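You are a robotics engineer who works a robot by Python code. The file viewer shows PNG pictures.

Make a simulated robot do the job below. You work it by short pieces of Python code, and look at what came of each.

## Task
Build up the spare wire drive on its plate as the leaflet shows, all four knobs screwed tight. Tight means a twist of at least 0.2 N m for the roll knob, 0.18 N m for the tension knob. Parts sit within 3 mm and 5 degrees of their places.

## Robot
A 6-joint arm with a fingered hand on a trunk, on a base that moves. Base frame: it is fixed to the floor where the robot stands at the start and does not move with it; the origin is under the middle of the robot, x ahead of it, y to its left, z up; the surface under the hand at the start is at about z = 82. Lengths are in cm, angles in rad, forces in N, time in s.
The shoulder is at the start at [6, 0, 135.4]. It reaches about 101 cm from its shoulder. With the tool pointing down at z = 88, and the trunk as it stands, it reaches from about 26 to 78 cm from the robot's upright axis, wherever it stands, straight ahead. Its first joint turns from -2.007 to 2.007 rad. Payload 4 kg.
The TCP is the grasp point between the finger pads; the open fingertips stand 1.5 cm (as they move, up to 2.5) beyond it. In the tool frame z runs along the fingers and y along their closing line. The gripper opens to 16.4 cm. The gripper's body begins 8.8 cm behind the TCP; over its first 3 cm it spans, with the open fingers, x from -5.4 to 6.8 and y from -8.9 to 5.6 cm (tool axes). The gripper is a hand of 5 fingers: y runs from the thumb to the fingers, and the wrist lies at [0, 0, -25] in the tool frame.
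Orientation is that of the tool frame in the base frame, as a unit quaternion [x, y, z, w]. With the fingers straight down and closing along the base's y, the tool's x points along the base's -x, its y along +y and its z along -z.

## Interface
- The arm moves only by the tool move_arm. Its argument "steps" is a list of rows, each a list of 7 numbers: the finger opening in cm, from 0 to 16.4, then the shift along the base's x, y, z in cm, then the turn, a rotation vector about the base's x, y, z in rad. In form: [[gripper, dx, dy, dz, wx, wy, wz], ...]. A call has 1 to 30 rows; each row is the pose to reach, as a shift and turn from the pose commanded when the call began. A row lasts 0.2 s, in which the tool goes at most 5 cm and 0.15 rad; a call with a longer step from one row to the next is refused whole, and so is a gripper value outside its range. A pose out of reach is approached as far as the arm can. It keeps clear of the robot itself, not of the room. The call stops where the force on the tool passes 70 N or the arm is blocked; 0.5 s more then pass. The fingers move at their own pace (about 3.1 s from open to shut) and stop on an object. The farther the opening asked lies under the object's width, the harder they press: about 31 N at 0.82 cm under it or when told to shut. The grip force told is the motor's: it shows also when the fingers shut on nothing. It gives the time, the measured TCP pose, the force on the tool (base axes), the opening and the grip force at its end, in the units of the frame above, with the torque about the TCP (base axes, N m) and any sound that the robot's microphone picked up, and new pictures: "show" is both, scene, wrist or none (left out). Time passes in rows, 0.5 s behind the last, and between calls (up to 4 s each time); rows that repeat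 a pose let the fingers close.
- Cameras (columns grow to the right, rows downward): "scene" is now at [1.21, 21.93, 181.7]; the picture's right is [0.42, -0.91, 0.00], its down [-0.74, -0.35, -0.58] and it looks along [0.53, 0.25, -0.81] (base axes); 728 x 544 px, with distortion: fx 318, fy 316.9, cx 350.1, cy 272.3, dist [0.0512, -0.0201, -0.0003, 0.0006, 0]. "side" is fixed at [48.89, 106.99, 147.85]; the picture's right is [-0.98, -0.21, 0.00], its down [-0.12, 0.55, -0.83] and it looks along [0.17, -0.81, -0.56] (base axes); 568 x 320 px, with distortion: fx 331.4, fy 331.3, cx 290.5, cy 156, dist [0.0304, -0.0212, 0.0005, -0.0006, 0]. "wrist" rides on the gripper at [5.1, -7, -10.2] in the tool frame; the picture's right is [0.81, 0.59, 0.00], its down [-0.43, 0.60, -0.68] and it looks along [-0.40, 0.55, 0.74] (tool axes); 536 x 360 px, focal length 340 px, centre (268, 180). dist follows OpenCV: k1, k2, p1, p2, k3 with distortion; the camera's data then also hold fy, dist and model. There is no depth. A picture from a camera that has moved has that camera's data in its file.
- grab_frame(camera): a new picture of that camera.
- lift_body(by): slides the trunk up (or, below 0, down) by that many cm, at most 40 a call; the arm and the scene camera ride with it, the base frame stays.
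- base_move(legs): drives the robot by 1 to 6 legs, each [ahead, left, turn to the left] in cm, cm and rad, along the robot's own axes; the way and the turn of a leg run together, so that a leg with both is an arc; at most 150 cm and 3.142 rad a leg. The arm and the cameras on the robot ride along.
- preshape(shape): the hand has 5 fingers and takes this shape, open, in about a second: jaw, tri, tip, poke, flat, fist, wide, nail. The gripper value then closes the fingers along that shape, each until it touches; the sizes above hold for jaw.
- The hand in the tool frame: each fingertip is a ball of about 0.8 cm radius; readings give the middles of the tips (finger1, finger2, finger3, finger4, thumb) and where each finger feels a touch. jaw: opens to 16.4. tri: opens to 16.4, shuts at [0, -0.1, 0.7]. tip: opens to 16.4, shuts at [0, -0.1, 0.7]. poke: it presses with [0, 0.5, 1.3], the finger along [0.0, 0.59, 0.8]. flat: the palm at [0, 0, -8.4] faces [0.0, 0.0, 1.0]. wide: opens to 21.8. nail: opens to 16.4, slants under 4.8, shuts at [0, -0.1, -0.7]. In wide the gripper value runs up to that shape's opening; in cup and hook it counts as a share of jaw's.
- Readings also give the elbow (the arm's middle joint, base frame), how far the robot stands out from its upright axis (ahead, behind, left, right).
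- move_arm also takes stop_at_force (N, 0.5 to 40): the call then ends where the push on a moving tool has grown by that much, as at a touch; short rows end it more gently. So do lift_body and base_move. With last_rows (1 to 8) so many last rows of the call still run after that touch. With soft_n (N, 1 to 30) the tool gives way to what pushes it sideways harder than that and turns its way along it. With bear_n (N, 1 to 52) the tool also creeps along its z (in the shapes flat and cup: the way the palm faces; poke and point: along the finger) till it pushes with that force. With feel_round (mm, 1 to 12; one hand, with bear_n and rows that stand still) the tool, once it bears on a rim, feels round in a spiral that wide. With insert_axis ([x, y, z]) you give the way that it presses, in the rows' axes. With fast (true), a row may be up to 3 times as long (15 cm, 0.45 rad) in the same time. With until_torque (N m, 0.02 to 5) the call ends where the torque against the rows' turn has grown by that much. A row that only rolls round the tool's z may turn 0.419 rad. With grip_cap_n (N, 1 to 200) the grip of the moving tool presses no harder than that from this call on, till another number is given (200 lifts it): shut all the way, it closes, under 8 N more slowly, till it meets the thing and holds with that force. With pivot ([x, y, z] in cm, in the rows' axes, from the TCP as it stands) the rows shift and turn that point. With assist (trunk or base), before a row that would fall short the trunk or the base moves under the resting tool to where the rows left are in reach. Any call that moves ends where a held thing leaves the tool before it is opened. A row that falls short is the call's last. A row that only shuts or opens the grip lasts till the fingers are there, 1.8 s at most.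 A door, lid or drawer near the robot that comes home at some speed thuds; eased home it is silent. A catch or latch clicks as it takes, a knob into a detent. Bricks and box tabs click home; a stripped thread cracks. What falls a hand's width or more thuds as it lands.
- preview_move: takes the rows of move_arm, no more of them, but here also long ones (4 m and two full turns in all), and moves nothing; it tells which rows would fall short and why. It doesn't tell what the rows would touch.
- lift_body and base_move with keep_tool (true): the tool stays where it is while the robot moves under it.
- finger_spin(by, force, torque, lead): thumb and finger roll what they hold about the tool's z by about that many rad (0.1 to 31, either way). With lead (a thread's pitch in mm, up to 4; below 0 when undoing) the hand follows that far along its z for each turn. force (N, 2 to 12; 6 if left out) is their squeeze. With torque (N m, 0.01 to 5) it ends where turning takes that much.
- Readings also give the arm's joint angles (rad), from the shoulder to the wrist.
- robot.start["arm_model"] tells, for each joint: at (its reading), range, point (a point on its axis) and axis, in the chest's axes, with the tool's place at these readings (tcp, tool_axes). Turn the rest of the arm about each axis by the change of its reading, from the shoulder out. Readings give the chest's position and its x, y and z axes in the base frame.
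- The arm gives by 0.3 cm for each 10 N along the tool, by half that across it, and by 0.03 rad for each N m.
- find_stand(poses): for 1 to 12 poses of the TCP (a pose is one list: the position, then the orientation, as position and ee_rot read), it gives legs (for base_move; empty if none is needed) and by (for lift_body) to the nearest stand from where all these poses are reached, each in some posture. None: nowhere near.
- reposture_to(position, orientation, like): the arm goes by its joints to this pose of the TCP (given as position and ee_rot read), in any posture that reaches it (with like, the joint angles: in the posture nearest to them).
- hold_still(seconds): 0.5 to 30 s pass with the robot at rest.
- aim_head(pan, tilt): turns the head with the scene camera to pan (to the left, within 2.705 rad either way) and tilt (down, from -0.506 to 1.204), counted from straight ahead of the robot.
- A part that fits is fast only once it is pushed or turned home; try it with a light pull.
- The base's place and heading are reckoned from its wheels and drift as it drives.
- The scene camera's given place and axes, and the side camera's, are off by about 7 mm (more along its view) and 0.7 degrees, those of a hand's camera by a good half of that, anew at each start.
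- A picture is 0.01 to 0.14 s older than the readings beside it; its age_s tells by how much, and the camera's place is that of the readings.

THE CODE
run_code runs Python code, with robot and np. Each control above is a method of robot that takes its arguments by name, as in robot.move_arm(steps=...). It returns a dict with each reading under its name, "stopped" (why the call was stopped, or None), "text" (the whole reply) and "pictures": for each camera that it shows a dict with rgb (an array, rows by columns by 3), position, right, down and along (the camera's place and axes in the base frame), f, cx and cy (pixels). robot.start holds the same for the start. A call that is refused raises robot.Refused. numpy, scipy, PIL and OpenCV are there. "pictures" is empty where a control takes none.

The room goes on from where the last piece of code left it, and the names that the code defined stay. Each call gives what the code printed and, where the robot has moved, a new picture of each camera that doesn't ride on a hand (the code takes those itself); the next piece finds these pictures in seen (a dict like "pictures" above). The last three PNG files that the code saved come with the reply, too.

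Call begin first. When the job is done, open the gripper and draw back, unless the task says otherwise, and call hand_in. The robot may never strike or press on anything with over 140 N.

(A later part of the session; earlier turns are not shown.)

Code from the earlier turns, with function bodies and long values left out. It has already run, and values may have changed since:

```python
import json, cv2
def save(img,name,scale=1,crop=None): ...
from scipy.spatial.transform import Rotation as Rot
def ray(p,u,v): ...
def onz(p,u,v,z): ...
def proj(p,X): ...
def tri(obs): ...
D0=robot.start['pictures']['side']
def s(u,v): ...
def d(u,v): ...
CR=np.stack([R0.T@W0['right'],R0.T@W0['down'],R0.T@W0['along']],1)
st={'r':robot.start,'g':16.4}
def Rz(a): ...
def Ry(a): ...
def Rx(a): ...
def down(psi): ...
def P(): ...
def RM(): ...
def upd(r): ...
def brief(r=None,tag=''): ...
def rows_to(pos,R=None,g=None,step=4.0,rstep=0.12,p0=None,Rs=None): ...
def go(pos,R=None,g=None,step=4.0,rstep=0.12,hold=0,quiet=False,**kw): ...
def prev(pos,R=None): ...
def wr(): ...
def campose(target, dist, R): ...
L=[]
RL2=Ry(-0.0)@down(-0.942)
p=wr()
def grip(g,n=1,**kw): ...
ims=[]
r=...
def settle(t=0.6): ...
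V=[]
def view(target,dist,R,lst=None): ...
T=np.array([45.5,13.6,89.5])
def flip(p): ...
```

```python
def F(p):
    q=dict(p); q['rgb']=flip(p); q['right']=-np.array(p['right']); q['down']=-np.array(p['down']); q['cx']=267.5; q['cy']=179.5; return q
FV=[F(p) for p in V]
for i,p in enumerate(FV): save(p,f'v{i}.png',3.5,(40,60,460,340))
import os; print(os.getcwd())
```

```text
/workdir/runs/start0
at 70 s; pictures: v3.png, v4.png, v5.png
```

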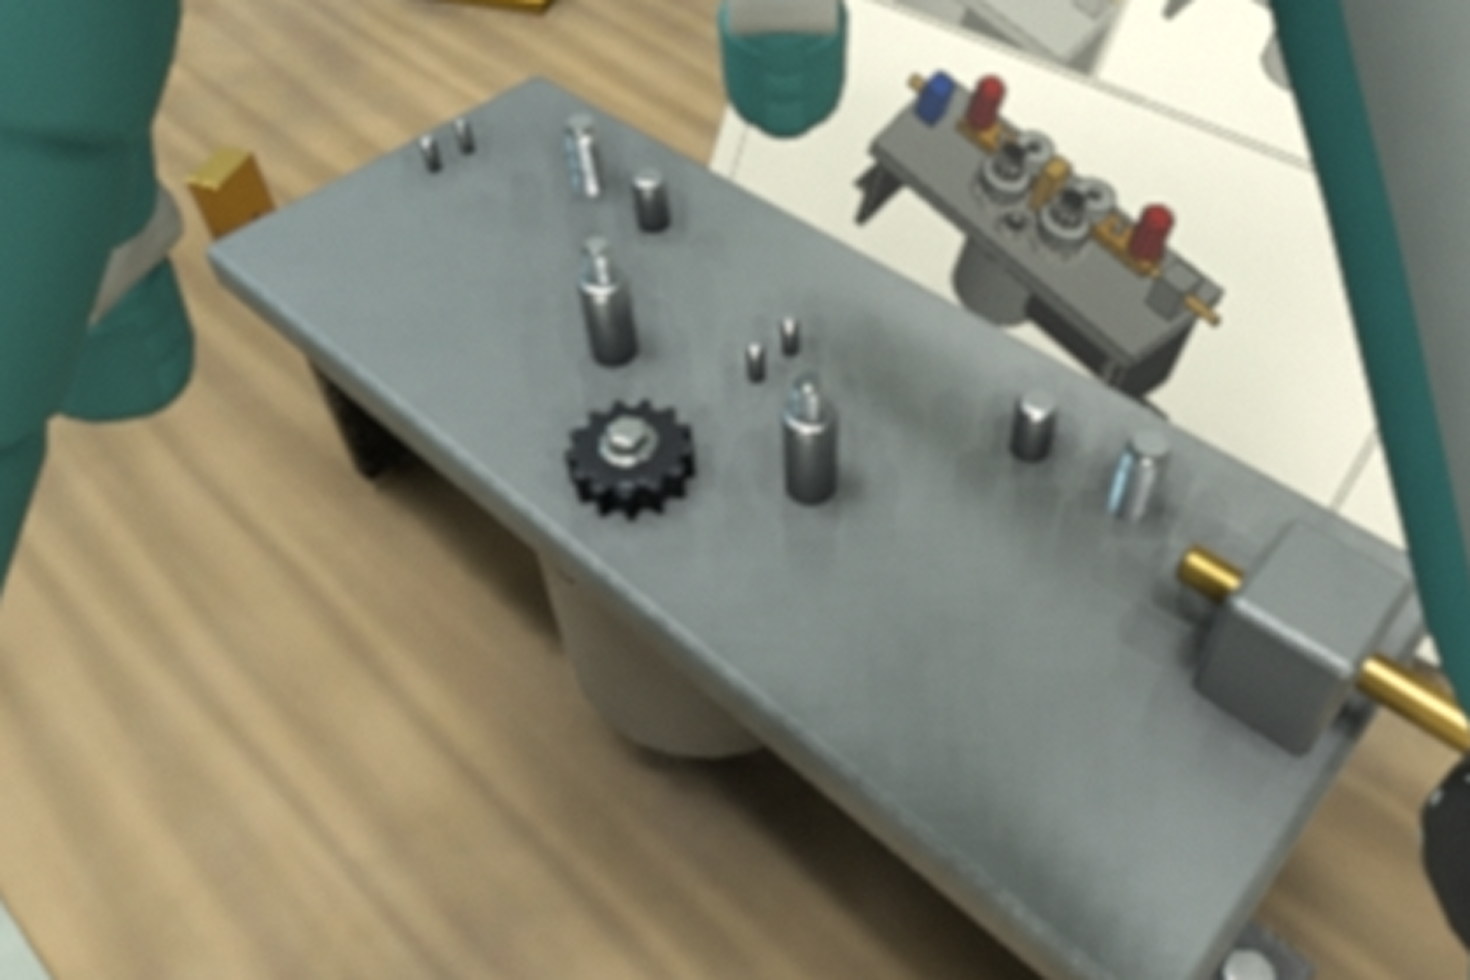

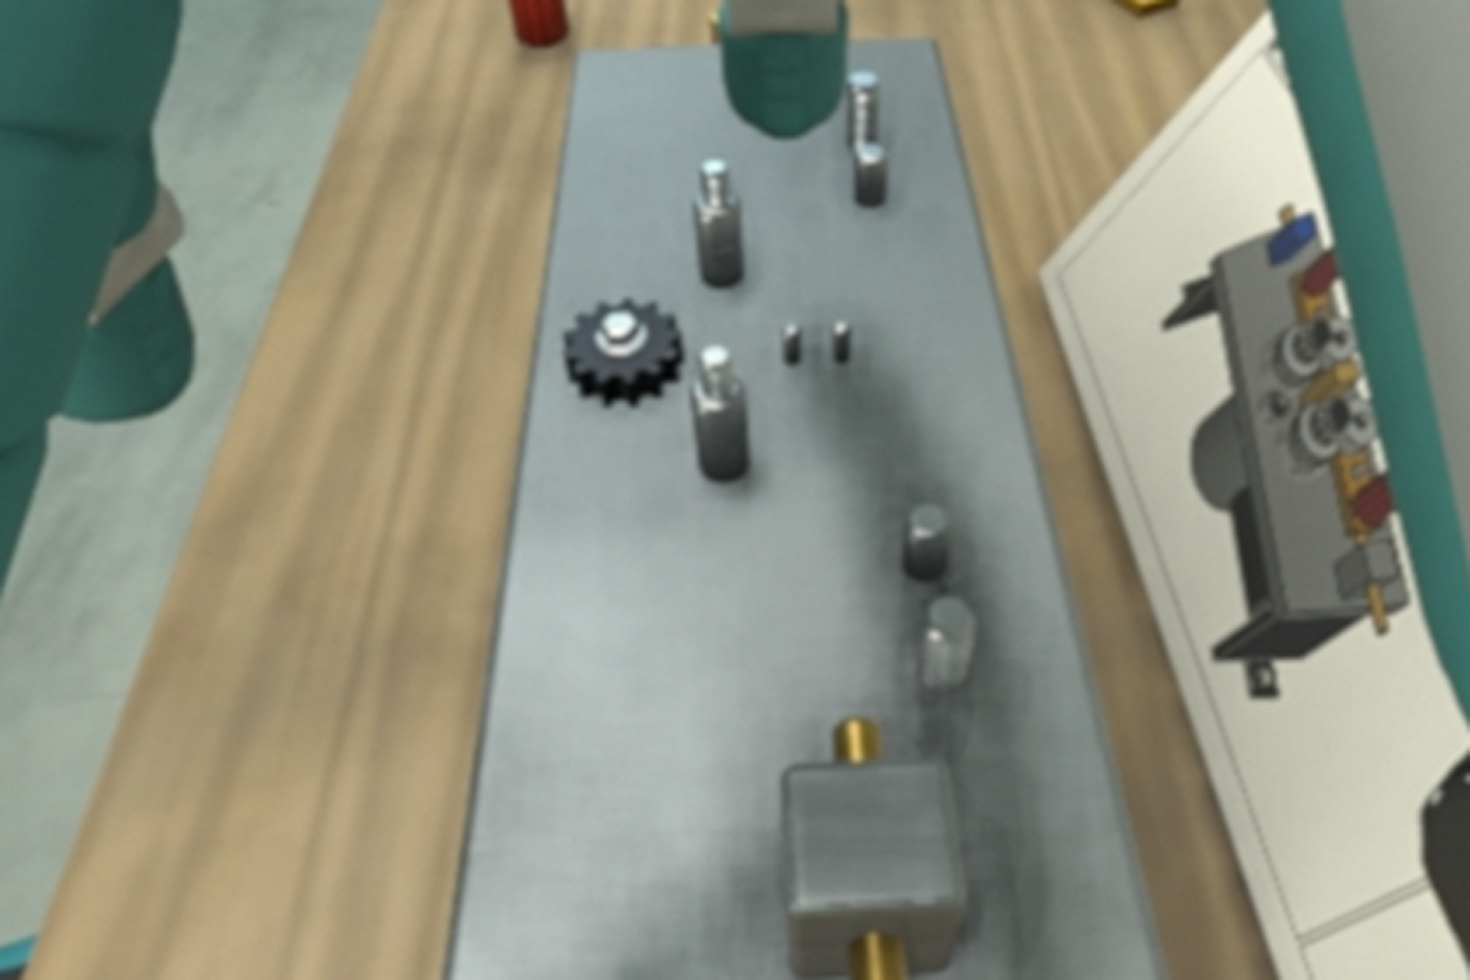

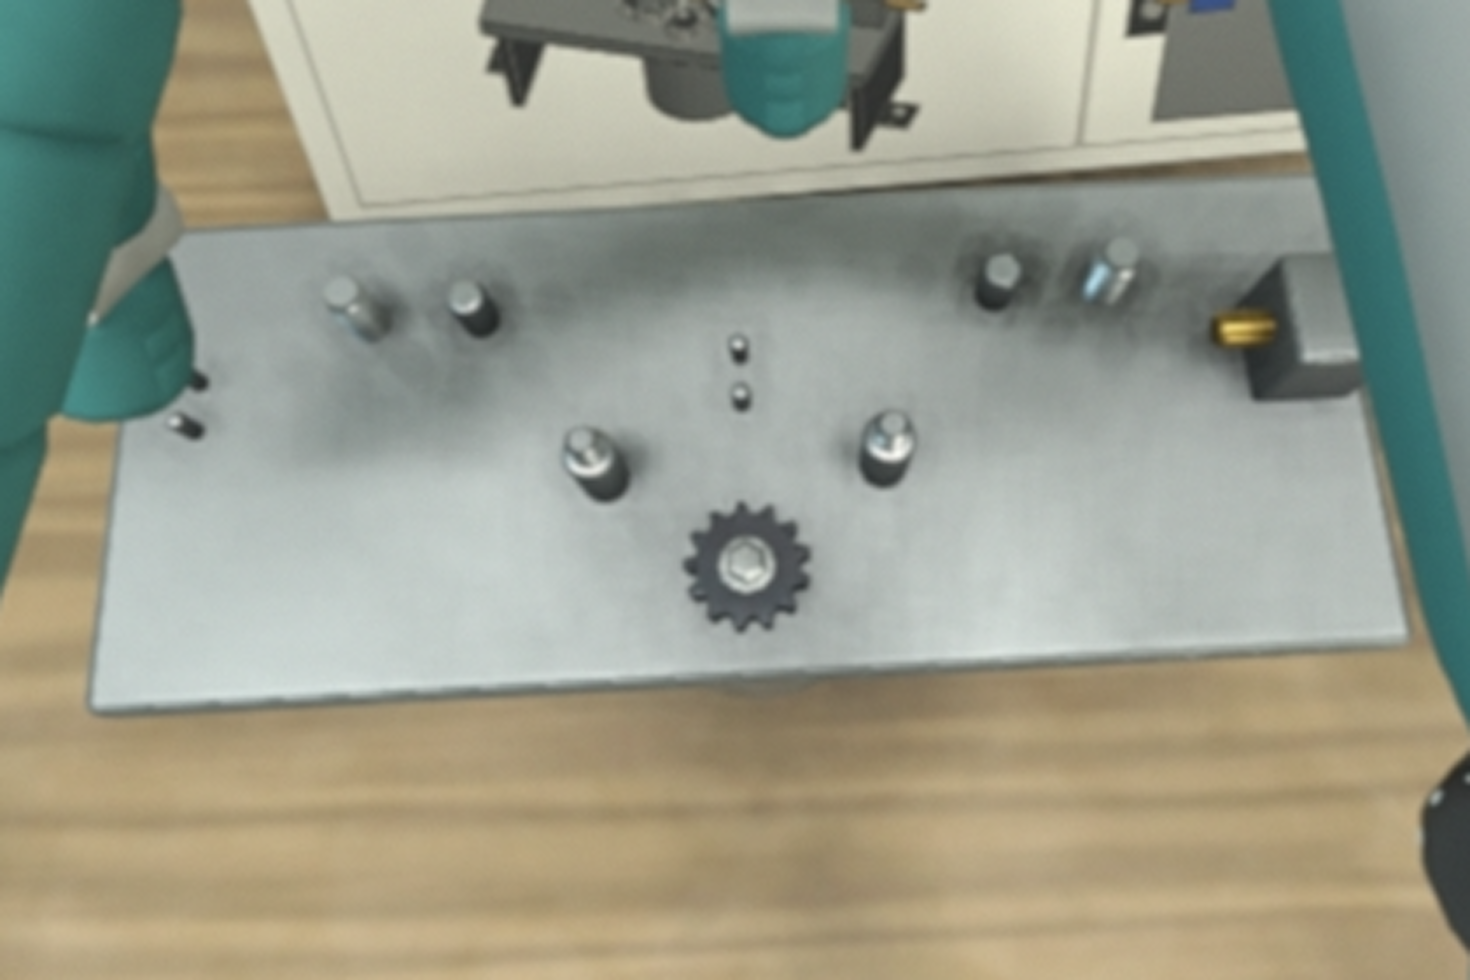

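View /workdir/runs/start0/v0.png

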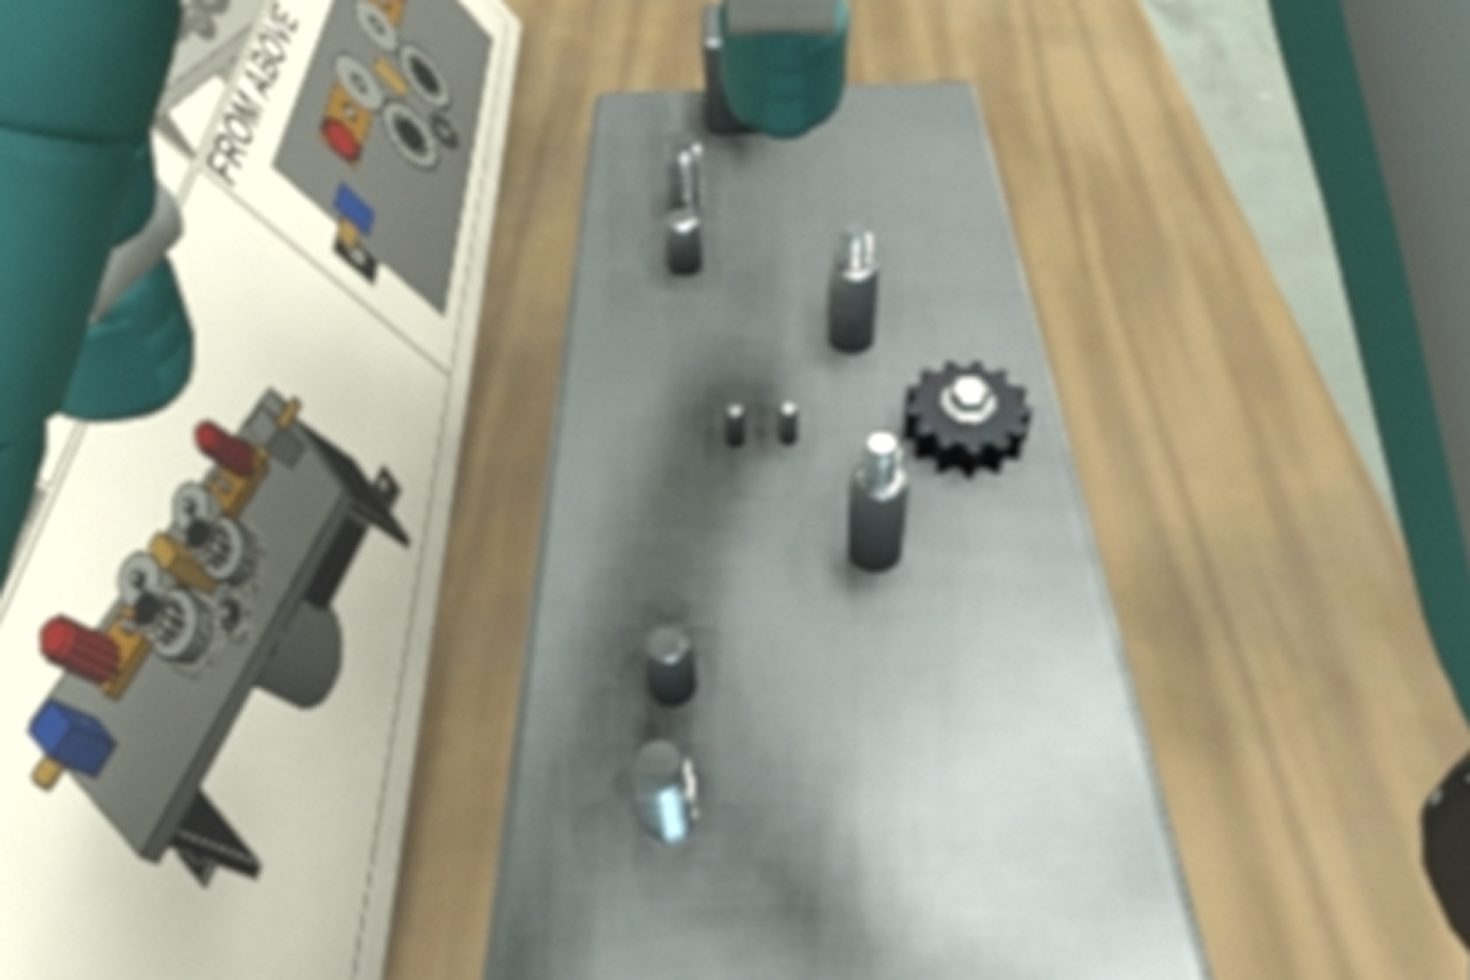

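View /workdir/runs/start0/v1.png

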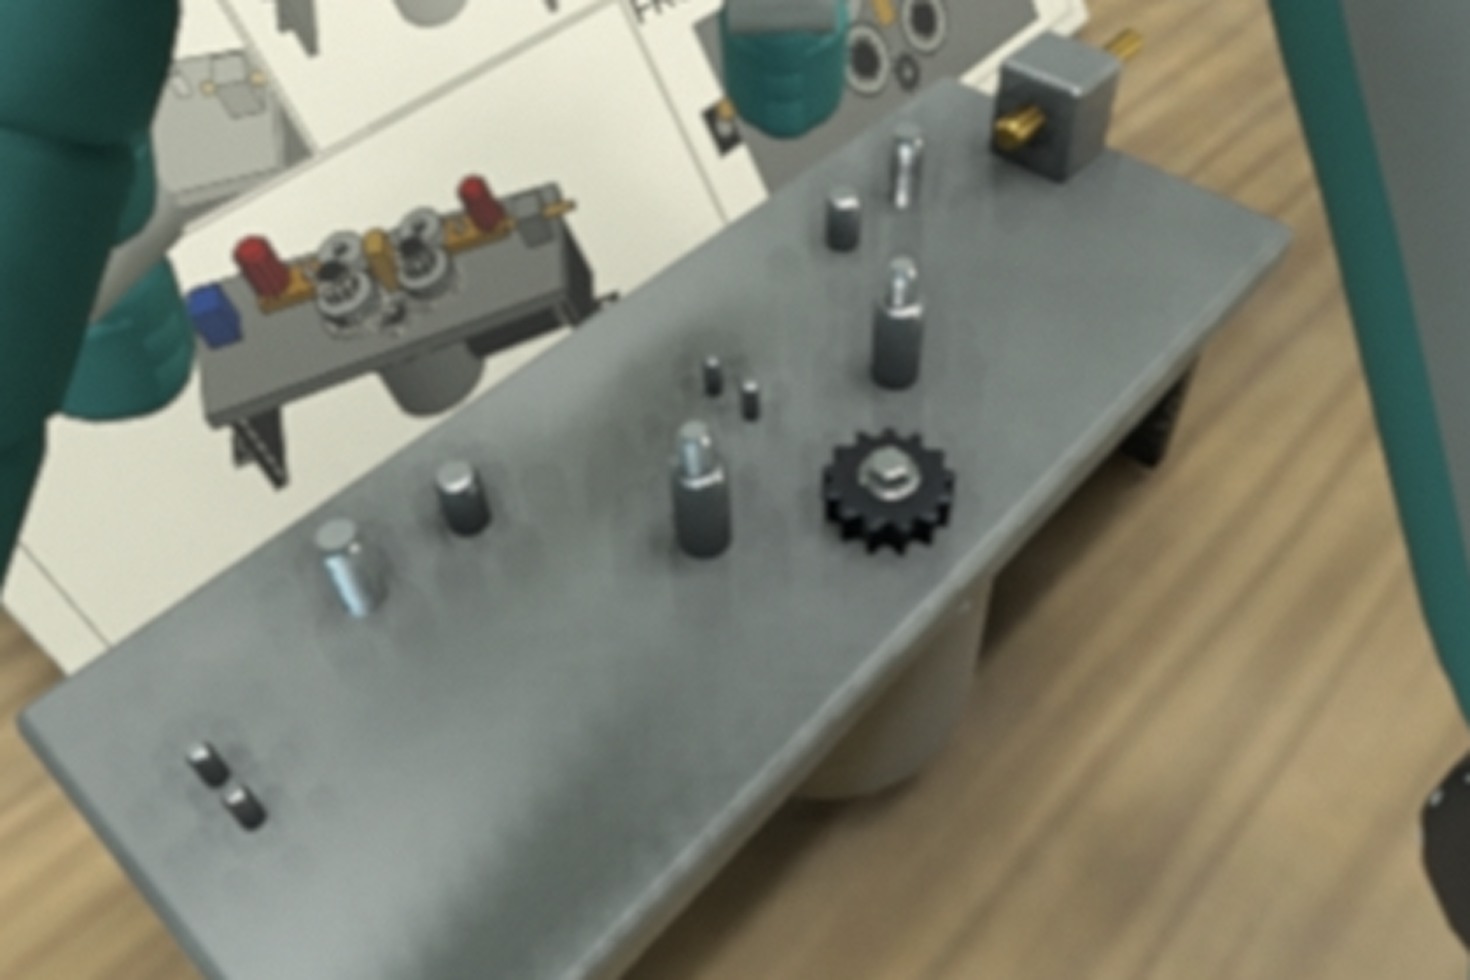

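View /workdir/runs/start0/v2.png

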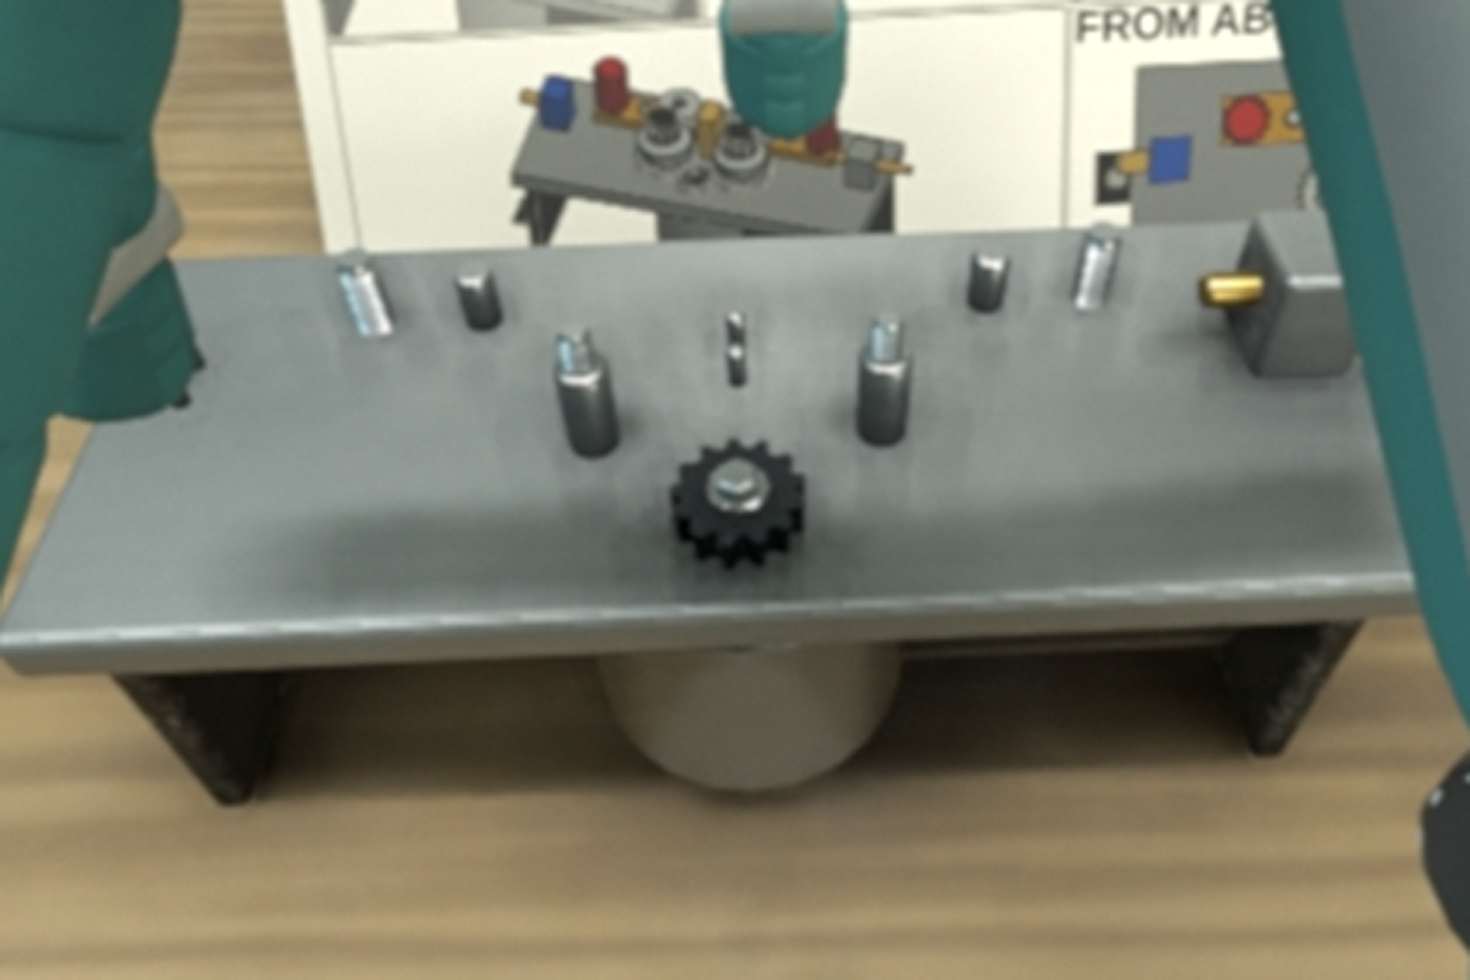

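```python
from scipy.optimize import least_squares
clk=[
dict(stR=(686,150),pvR=(683,219),shR=(857,232),d1=(735,409),d2=(788,407),pin=(969,388),shL=(881,445),pvL=(668,641),stL=(658,759),FR=(598,95),NR=(973,83)),
dict(stR=(907,131),pvR=(843,194),shR=(902,265),d1=(711,360),d2=(750,384),pin=(888,461),shL=(692,432),pvL=(455,474),stL=(336,535),i1=(199,749),i2=(234,792),FL=(18,718),NR=(1291,232)),
dict(stL=(353,258),pvL=(475,274),shL=(572,332),d1=(736,317),d2=(736,349),shR=(886,321),pvR=(990,257),stR=(1101,232),pin=(736,473)),
dict(i1=(461,123),i2=(428,141),stL=(579,123),pvL=(648,178),shL=(596,246),d1=(790,322),d2=(755,347),shR=(806,381),pin=(627,431),pvR=(1036,403),stR=(1150,445),FL=(535,76),NL=(208,252)),
dict(stL=(863,79),pvL=(870,150),shL=(714,167),d1=(842,326),d2=(792,329),pin=(619,322),shR=(715,356),pvR=(928,518),stR=(951,613),FL=(935,39),NL=(578,51)),
dict(stL=(341,292),pvL=(465,296),shL=(581,441),d1=(738,343),d2=(740,390),shR=(893,424),pvR=(1002,268),stR=(1121,251),pin=(746,562),i2=(175,421),NL=(90,706),NR=(1408,636))]
def un(uv,s,x0,y0): return (x0+(uv[0]+.5)/s-.5, y0+(uv[1]+.5)/s-.5)
OBS=[{k:un(v,3.5,40,60) for k,v in c.items()} for c in clk]
# nominal mount = mean of all
CRs=Rot.from_matrix([p['R'].T@np.stack([p['right'],p['down'],p['along']],1) for p in V]).mean().as_matrix()
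CRn=CRs.copy(); CPn=np.array([5.11,-7.01,-10.2])
def toolpose(p):
    # p raw picture: average of the TCP reading and the pose implied by the camera data
    Rc=np.stack([p['right'],p['down'],p['along']],1)@CRn.T
    R=Rot.from_matrix([Rc,p['R']]).mean().as_matrix()
    return 0.5*(p['tcp']+np.array(p['position'])-R@CPn),R
def cam(t,R,cal,rgb=None):
    Rc=R@CRn@Rot.from_rotvec(cal[3:6]).as_matrix()
    return dict(position=t+R@(CPn+cal[:3]),right=-Rc[:,0],down=-Rc[:,1],along=Rc[:,2],f=340.5*(1+cal[6]),cx=267.5,cy=179.5,rgb=rgb,tcp=t,R=R)
TP=[toolpose(p) for p in V]
names=[k for k in sorted(set(sum([list(o) for o in OBS],[]))) if sum(k in o for o in OBS)>=2]
X0=np.array([tri([(FV[i],*o[k]) for i,o in enumerate(OBS) if k in o])[0] for k in names])
def res(x):
    cal=x[:7]; X=x[7:7+3*len(names)].reshape(-1,3); dv=x[7+3*len(names):].reshape(-1,6); r=[]
    for i,o in enumerate(OBS):
        c=cam(TP[i][0]+dv[i,:3],Rot.from_rotvec(dv[i,3:]).as_matrix()@TP[i][1],cal)
        for k,uv in o.items():
            if k in names: r+=list((proj(c,X[names.index(k)])-uv)/(0.4 if k[0] not in 'FN' else 0.9))
    r+=list(cal[:3]/0.3)+list(cal[3:6]/0.006)+[cal[6]/0.005]+list((dv[:,:3]/0.06).ravel())+list((dv[:,3:]/0.002).ravel())
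    return np.array(r)
x0=np.r_[np.zeros(7),X0.ravel(),np.zeros(36)]
so=least_squares(res,x0); x=so.x; cov=np.linalg.inv(so.jac.T@so.jac); sd=np.sqrt(np.diag(cov))
print('cost',so.cost,len(so.fun),len(x)); print('cal',x[:3],x[3:7]*1000,'sd',sd[:3],sd[3:7]*1000)
PT={k:x[7+3*i:10+3*i] for i,k in enumerate(names)}
for i,k in enumerate(names): print(k,PT[k],X0[i],sd[7+3*i:10+3*i])
print(x[7+3*len(names):].reshape(-1,6)*[1,1,1,1e3,1e3,1e3]); CAL=x[:7].copy()
```

```text
cost 36.484104594563114 179 85
cal [-0.346 -0.061 -0.111] [1.877 6.495 9.032 0.546] sd [0.144 0.187 0.233] [2.202 3.39  4.241 4.626]
FL [49.521 27.4   90.25 ] [49.484 27.604 90.05 ] [0.112 0.2   0.171]
NL [39.731 26.845 90.307] [39.514 27.118 89.894] [0.118 0.216 0.195]
NR [40.92   1.976 90.356] [41.022  2.042 90.28 ] [0.105 0.194 0.194]
d1 [46.625 14.643 91.283] [46.676 14.826 91.037] [0.038 0.041 0.151]
d2 [45.627 14.592 91.303] [45.67  14.766 91.054] [0.035 0.04  0.151]
i1 [46.096 25.571 91.279] [46.122 25.789 91.015] [0.076 0.169 0.158]
i2 [45.098 25.538 91.263] [45.026 25.755 91.041] [0.072 0.169 0.156]
pin [42.233 14.437 91.651] [42.242 14.577 91.396] [0.059 0.044 0.15 ]
pvL [47.426 19.963 91.735] [47.438 20.2   91.511] [0.052 0.096 0.15 ]
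pvR [47.942  9.465 91.723] [48.044  9.595 91.487] [0.051 0.07  0.15 ]
shL [44.072 17.273 93.274] [44.079 17.48  93.04 ] [0.044 0.064 0.147]
shR [44.324 11.82  93.279] [44.372 11.966 93.045] [0.04  0.046 0.147]
stL [47.328 22.208 92.224] [47.321 22.462 92.   ] [0.059 0.125 0.149]
stR [48.092  7.261 92.156] [48.206  7.364 91.922] [0.057 0.097 0.149]
[[-0.017 -0.006  0.095 -1.917 -0.578  1.211]
 [-0.012  0.018 -0.076  1.957  1.092  0.272]
 [ 0.011 -0.037 -0.001 -0.422 -0.514  0.492]
 [ 0.008  0.028  0.031  0.33   0.234  0.022]
 [ 0.002 -0.028 -0.04  -0.458 -0.14  -1.602]
 [ 0.009  0.025 -0.01   0.098  0.212 -0.625]]
at 70 s; pictures: none, as the robot has not moved
```

```python
def shot(st_=0.5):
    if st_: settle(st_)
    p=wr(); t,R=toolpose(p); c=cam(t,R,CAL,flip(p)); c['raw']=p; c['r']=st['r']; return c
def look(target,dist,R):
    go(campose(target,dist,R),R,quiet=True); return shot()
def ortho(c,ctr,z,half=3.0,n=600,grid=True,rot=0.0):
    # top view of plane z: image up = +x, image left = +y
    a=(np.arange(n)+.5-n/2)*2*half/n
    Y,X=np.meshgrid(-a,-a)
    pts=np.stack([X.ravel(),Y.ravel(),np.zeros(n*n)],1)@Rz(rot).T+[ctr[0],ctr[1],z]
    uv=proj(c,pts).reshape(n,n,2).astype(np.float32)
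    im=cv2.remap(c['rgb'],uv[...,0],uv[...,1],cv2.INTER_CUBIC)
    if grid:
        for k in range(-int(half),int(half)+1):
            for l in range(-int(half),int(half)+1):
                q=(int(n/2+k*n/2/half),int(n/2+l*n/2/half))
                cv2.drawMarker(im,q,(255,0,255) if (k or l) else (0,255,0),cv2.MARKER_CROSS,7 if (k or l) else 15,1)
    return im
def crop(c,X,half=50,s=5,marks=(),lines=(),gam=1.0):
    u,v=proj(c,X); x0=int(round(u-half)); y0=int(round(v-half))
    M=np.array([[s,0,(-x0+.5)*s-.5],[0,s,(-y0+.5)*s-.5]],float)
    im=cv2.warpAffine(c['rgb'],M,(int(2*half*s),int(2*half*s)),flags=cv2.INTER_CUBIC)
    if gam!=1: im=(255*(im/255.)**gam).astype(np.uint8)
    for m in marks:
        q=M@np.r_[proj(c,m),1]; cv2.drawMarker(im,(int(round(q[0])),int(round(q[1]))),(255,0,255),cv2.MARKER_CROSS,9,1)
    for l in lines:
        q=np.c_[proj(c,l),np.ones(len(l))]@M.T
        cv2.polylines(im,[np.round(q*16).astype(np.int32)],False,(255,0,255),1,cv2.LINE_AA,4)
    c['crop']=(s,x0,y0)
    return im
def px(c,u,v): return (c,)+un((u,v),*c['crop'])
def circ(X,r,z=None,n=40):
    a=np.linspace(0,2*np.pi,n); return np.stack([X[0]+r*np.cos(a),X[1]+r*np.sin(a),np.full(n,X[2] if z is None else z)],1)
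go([41,22,102],down(-0.94),quiet=True)
B=[]
Tb=np.array([43.8,37.8,83.5])
go([40,38,100],down(-0.94),quiet=True)
B.append(look(Tb,28,down(-0.94)))
B.append(look(Tb,28,down(-2.3)))
go([42,38,100],down(-0.94),quiet=True)
B.append(look(Tb,31,down(0.3)))
save(np.hstack([crop(c,Tb,40,6.5) for c in B]),'a.png')
save(np.hstack([c['rgb'] for c in B]),'b.png')
print([c['tcp'] for c in B])
```

```text
[array([33.487, 37.676, 93.938]), array([41.681, 47.794, 93.858]), array([39.907, 26.241, 96.132])]
at 84 s; pictures: scene, side, a.png, b.png
```

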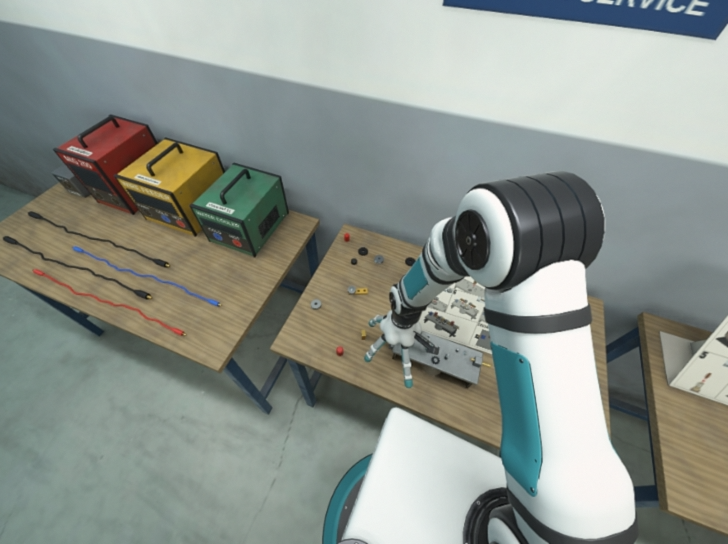

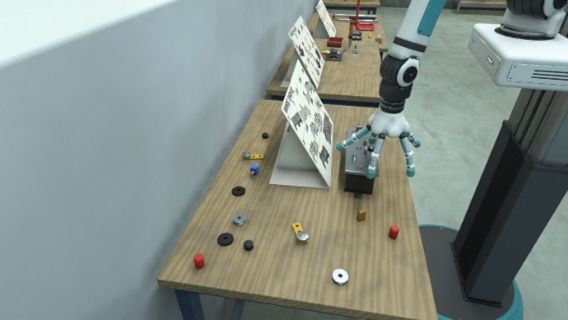

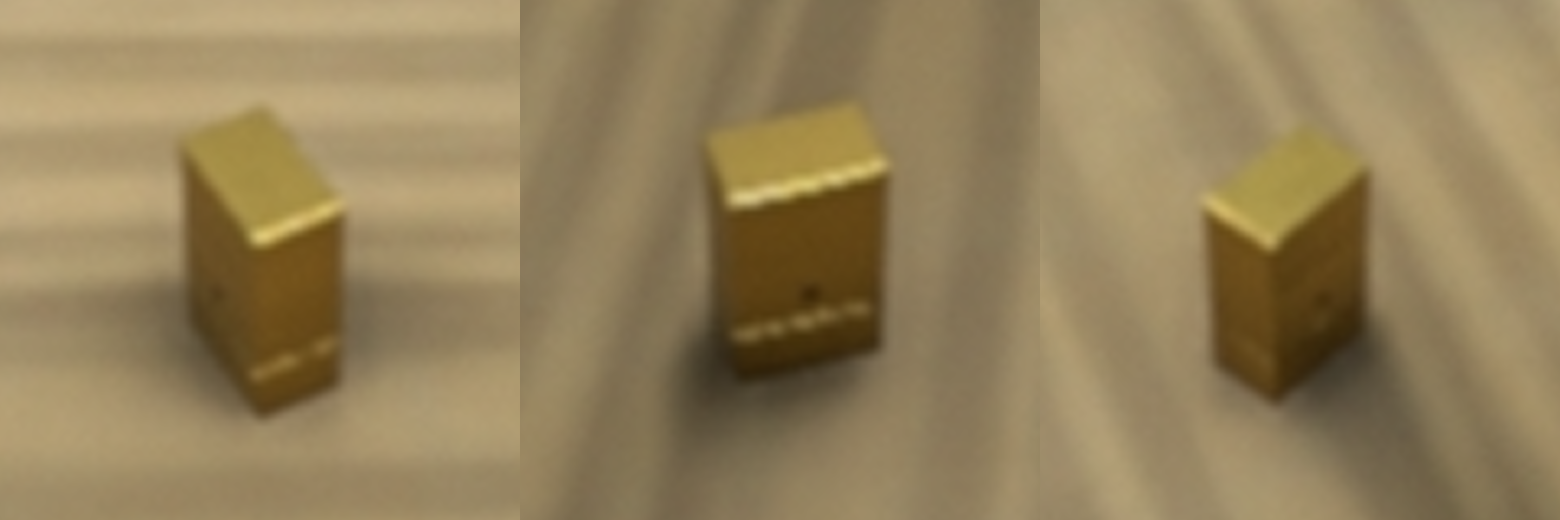

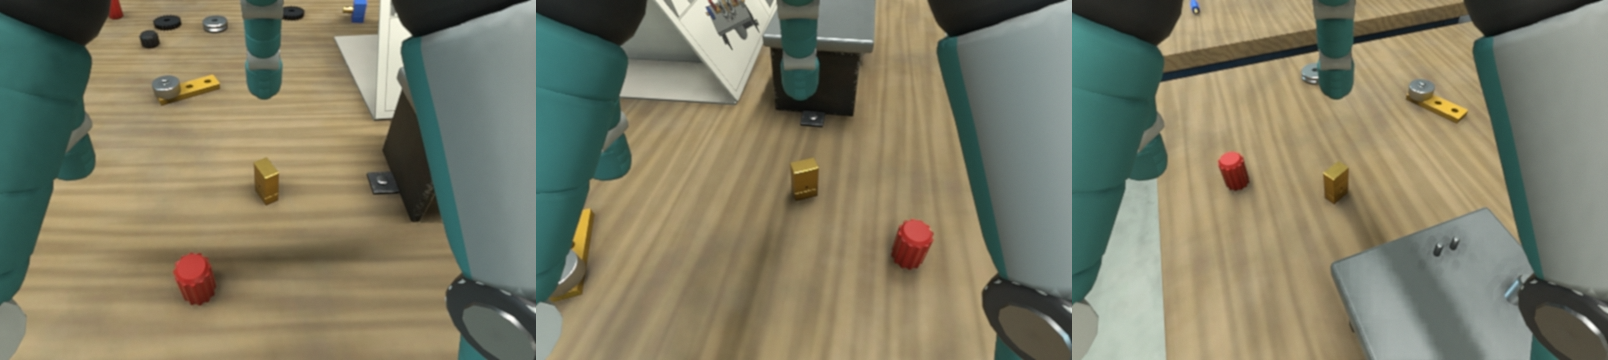

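```python
def fitbox(obs,x0):
    # obs: (cam,u,v,(sx,sy,sz)) ; params cx,cy,z0,yaw,L,W,H
    def corner(x,s): return np.r_[x[:3]]+Rz(x[3])@np.array([s[0]*x[4]/2,s[1]*x[5]/2,s[2]*x[6]])
    f=lambda x: np.concatenate([proj(c,corner(x,s))-[u,v] for c,u,v,s in obs])
    so=least_squares(f,x0); print('rms px',np.sqrt(np.mean(so.fun**2))); return so.x
A_,B_,C_,D_=(1,1),(1,-1),(-1,-1),(-1,1)
ob=[]
for i,l in enumerate([[(180,138,A_,1),(262,104,B_,1),(346,203,C_,1),(259,247,D_,1),(191,325,A_,0),(264,417,D_,0),(339,381,C_,0)],
 [(705,135,B_,1),(855,100,C_,1),(890,164,D_,1),(730,205,A_,1),(738,380,A_,0),(881,345,D_,0)],
 [(1202,203,D_,1),(1305,122,A_,1),(1369,168,B_,1),(1274,250,C_,1),(1214,357,D_,0),(1276,402,C_,0),(1364,318,B_,0)]]):
    for u,v,s,h in l: ob.append(px(B[i],u-520*i,v)+(s+(h,),))
bb=fitbox(ob,[43.8,37.8,82,0.4,1.8,1.1,3]); print(bb)
print(tri([(B[0],193,266),(B[1],914-536,232),(B[2],1231-1072,160)]))
# leaflet corners from the earlier views
print(tri([(cam(*TP[4],CAL),*un((1039,272),3.5,40,60)),(B[0],378,117),(B[1],736-536,102)]))
print(tri([(B[0],335,37),(D0,150+478/4,80+414/4)]))
```

```text
rms px 0.7609290406030208
[43.625 37.699 82.04   0.517  1.964  1.176  3.291]
(array([35.218, 42.163, 85.089]), [0.065, 0.073, 0.12])
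(array([53.52 , 26.469, 82.516]), [0.156, 0.198, 0.225])
(array([72.549, 28.295, 82.074]), [0.181, 0.181])
at 84 s; pictures: none, as the robot has not moved
```

```python
def handpts(w=3.0,shape='tip'):
    r=w/2+0.8; pts=[]
    def chain(az,prof):
        for (r0,z0,a0),(r1,z1,a1) in zip(prof[:-1],prof[1:]):
            for t in np.linspace(0,1,4):
                rr=r0+(r1-r0)*t; pts.append([rr*np.cos(az),rr*np.sin(az),z0+(z1-z0)*t,a0+(a1-a0)*t])
    for az in (-90,54,126): chain(np.radians(az),[(r,.7,.82),(r+1.4*(1-w/16),-1.3,.95),(max(r*0.9,r*0.6+4.0),-4.2,1.15),(4.5,-10.5,1.4)])
    for az in (-18,198): chain(np.radians(az),[(11.8,-1.0,.82),(10.6,-3.2,.95),(8.7,-6,1.15),(4.5,-10.5,1.4)])
    for z in (-13,-17): pts.append([0,0,z,5])
    for z in (-21,-25): pts.append([0,0,z,4.5])
    for k in (0.8,2.5,4): pts.append(list(CPn-k*CRn[:,2])+[2.2])
    return np.array(pts)
WORLD={'plate':(np.array([45.2,14.5,86.2]),0.049,np.array([5.0,12.6,4.2])),'outlet':(np.array([46.7,3.7,91.6]),0.049,np.array([1.2,1.1,1.3]))}
LEAF={'o':np.array([53.5,26.5,82.2]),'yaw':0.049}
def dbox(p,c,yaw,h):
    q=np.abs((p-c)@Rz(yaw))-h; return np.linalg.norm(np.maximum(q,0),axis=1)+np.minimum(q.max(1),0)
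def dleaf(p):
    q=(p-LEAF['o'])@Rz(LEAF['yaw'])
    poly=np.array([[0,0],[15,26.8],[19.2,0]],np.float32)
    d2=np.array([-cv2.pointPolygonTest(poly,(float(a),float(b)),True) for a,b in q[:,[0,2]]])
    dy=np.maximum(q[:,1]-1.0,-44.5-q[:,1])
    return np.where((d2>0)&(dy>0),np.hypot(d2,dy),np.maximum(d2,dy))
def clear(pos,R,w=3.0,extra={}):
    h=handpts(w); p=h[:,:3]@R.T+pos; out={}
    for k,(c,y,hh) in WORLD.items(): out[k]=(dbox(p,c,y,hh)-h[:,3]).min()
    out['leaf']=(dleaf(p)-h[:,3]).min()
    cyl={k:(PT[k],r) for k,r in dict(shL=.4,shR=.4,stL=.4,stR=.4,pvL=.4,pvR=.4).items()}; cyl.update(extra)
    for k,(X,r) in cyl.items():
        a=np.hypot(p[:,0]-X[0],p[:,1]-X[1])-r; b=p[:,2]-X[2]
        out[k]=(np.where((a>0)&(b>0),np.hypot(a,b),np.maximum(a,b))-h[:,3]).min()
    return {k:round(float(v),1) for k,v in sorted(out.items(),key=lambda kv:kv[1]) if v<4}
def goto(pos,R,tol=0.06,n=2,**kw):
    r=go(pos,R,quiet=True,**kw)
    for k in range(n):
        if r['stopped']: break
        e=np.linalg.norm(P()-pos); a=np.linalg.norm(Rot.from_matrix(R@RM().T).as_rotvec())
        if e<tol and a<0.005: break
        r=go(pos,R,quiet=True,hold=1)
    brief(); return r
def boxlines(c,yaw,Lx,Ly,H):
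    b=np.array([[1,1],[1,-1],[-1,-1],[-1,1],[1,1]])*[Lx/2,Ly/2]
    lo=np.c_[b,np.zeros(5)]@Rz(yaw).T+c; hi=lo+[0,0,H]
    return [lo,hi]+[np.array([lo[i],hi[i]]) for i in range(4)]
Rg=down(bb[3]); pg=np.r_[bb[:2],85.5]-Rg@np.array([0,-0.15,0])
print(clear(pg,Rg,3.2,{'red2':((35.2,42.2,85.2),1.2)})); print(clear(np.array([46.13,14.77,93.9]),down(0.049),2.0))
go([42,32,99],Rg,quiet=True); grip(3.2,2)
go(pg+[0,0,12],Rg,quiet=True)
goto(pg+[0,0,2.6],Rg)
c=shot(); tips=np.array(c['r']['fingertips'])@c['R'].T+c['tcp']; print(c['r']['fingertips'])
save(crop(c,pg+[0,0,0.8],120,4,marks=list(tips[[1,2,4]]),lines=boxlines(bb[:3],*bb[3:])),'a.png')
```

```text
{'plate': 3.5, 'red2': 3.8}
{'shL': 0.0, 'shR': 0.9, 'plate': 2.0, 'leaf': 2.5, 'pvL': 2.8, 'pvR': 2.9}
 t 91.4 pos [43.61, 37.97, 88.09] ypr [0.514 0.004 0.001] F [-0.5, 0.1, 0.3] T [0.0, -0.02, 0.01] w 3.29 gf 0.1 stop None
[[11.14, -3.64, -0.91], [1.37, 1.82, 0.63], [-1.44, 1.9, 0.69], [-11.26, -3.76, -1.12], [0.03, -2.4, 0.72]]
at 92 s; pictures: scene, side, a.png
```

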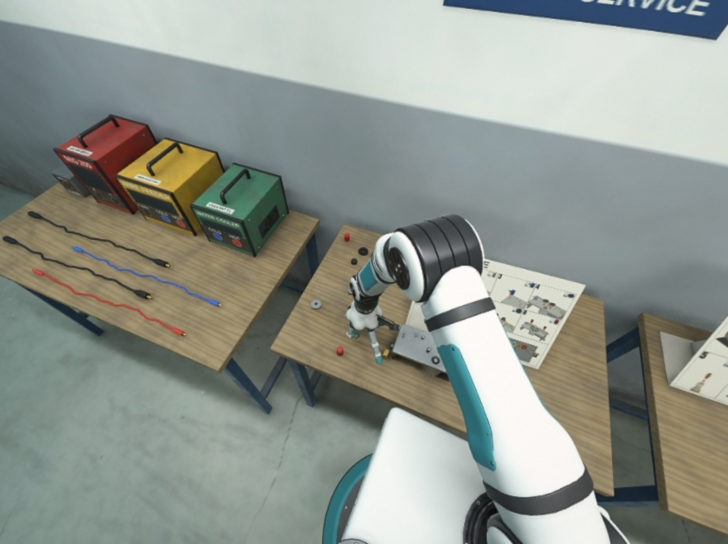

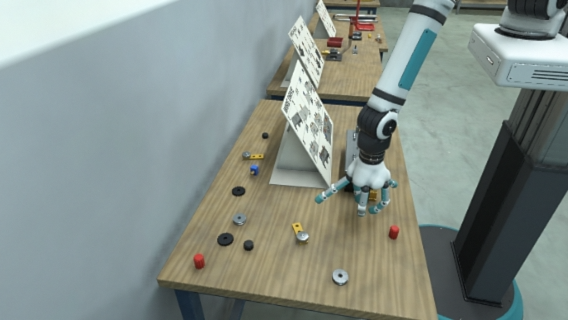

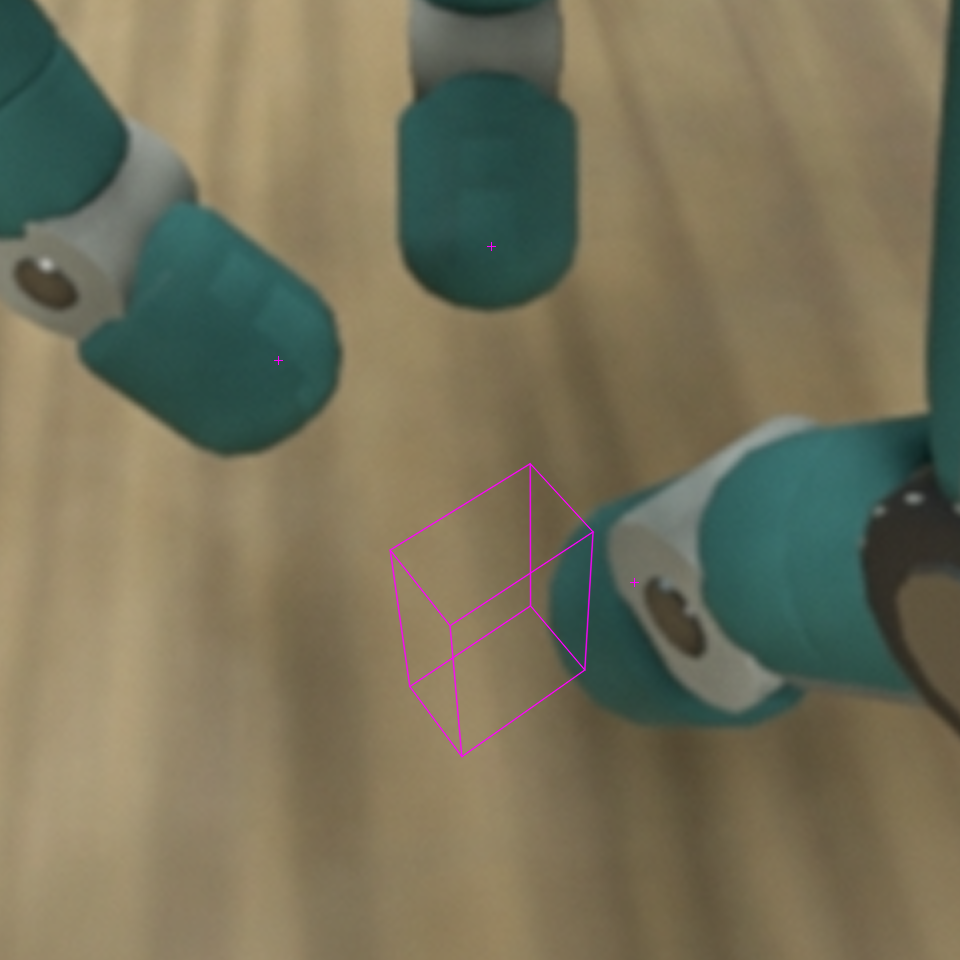

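```python
print(st['r']['text'])
save(seen['scene'],'a.png',8,(325,290,435,380))
save(seen['side'],'b.png',8,(305,150,425,250))
save(c,'c.png',2)
```

```text
time_s: 91.9
position: [43.61, 37.94, 88.08]
ee_rot: [-0.254, 0.967, 0.0, -0.002]
force: [-0.6, 0.2, -0.5]
mean force: [-0.13, 0.19, -0.28]
wrist_torque: [-0.03, 0.04, 0.0]
width: 3.29
gripper_force: 0.0
shape: tip
fingertips: [[11.14, -3.64, -0.91], [1.37, 1.82, 0.63], [-1.44, 1.9, 0.69], [-11.26, -3.76, -1.12], [0.03, -2.4, 0.72]]
joint angles: [-0.787, 1.086, 0.0, 1.632, 0.007, 0.426, -1.306]
elbow: [29.4, 23.34, 148.14]
trunk travel left (down, up): [-88.2, 10.8]
robot x, y, heading: [-0.07, 0.3, -0.003]
stands out: [56.5, 30.8, 44.7, 30.8]
chest position: [0.13, 0.44, 135.39]
chest axes: [[1.0, 0.0, -0.0013], [0.0, 1.0, -0.0026], [0.0013, 0.0026, 1.0]]
head pan, tilt: [0.44, 0.949]
at 92 s; pictures: a.png, b.png, c.png
```

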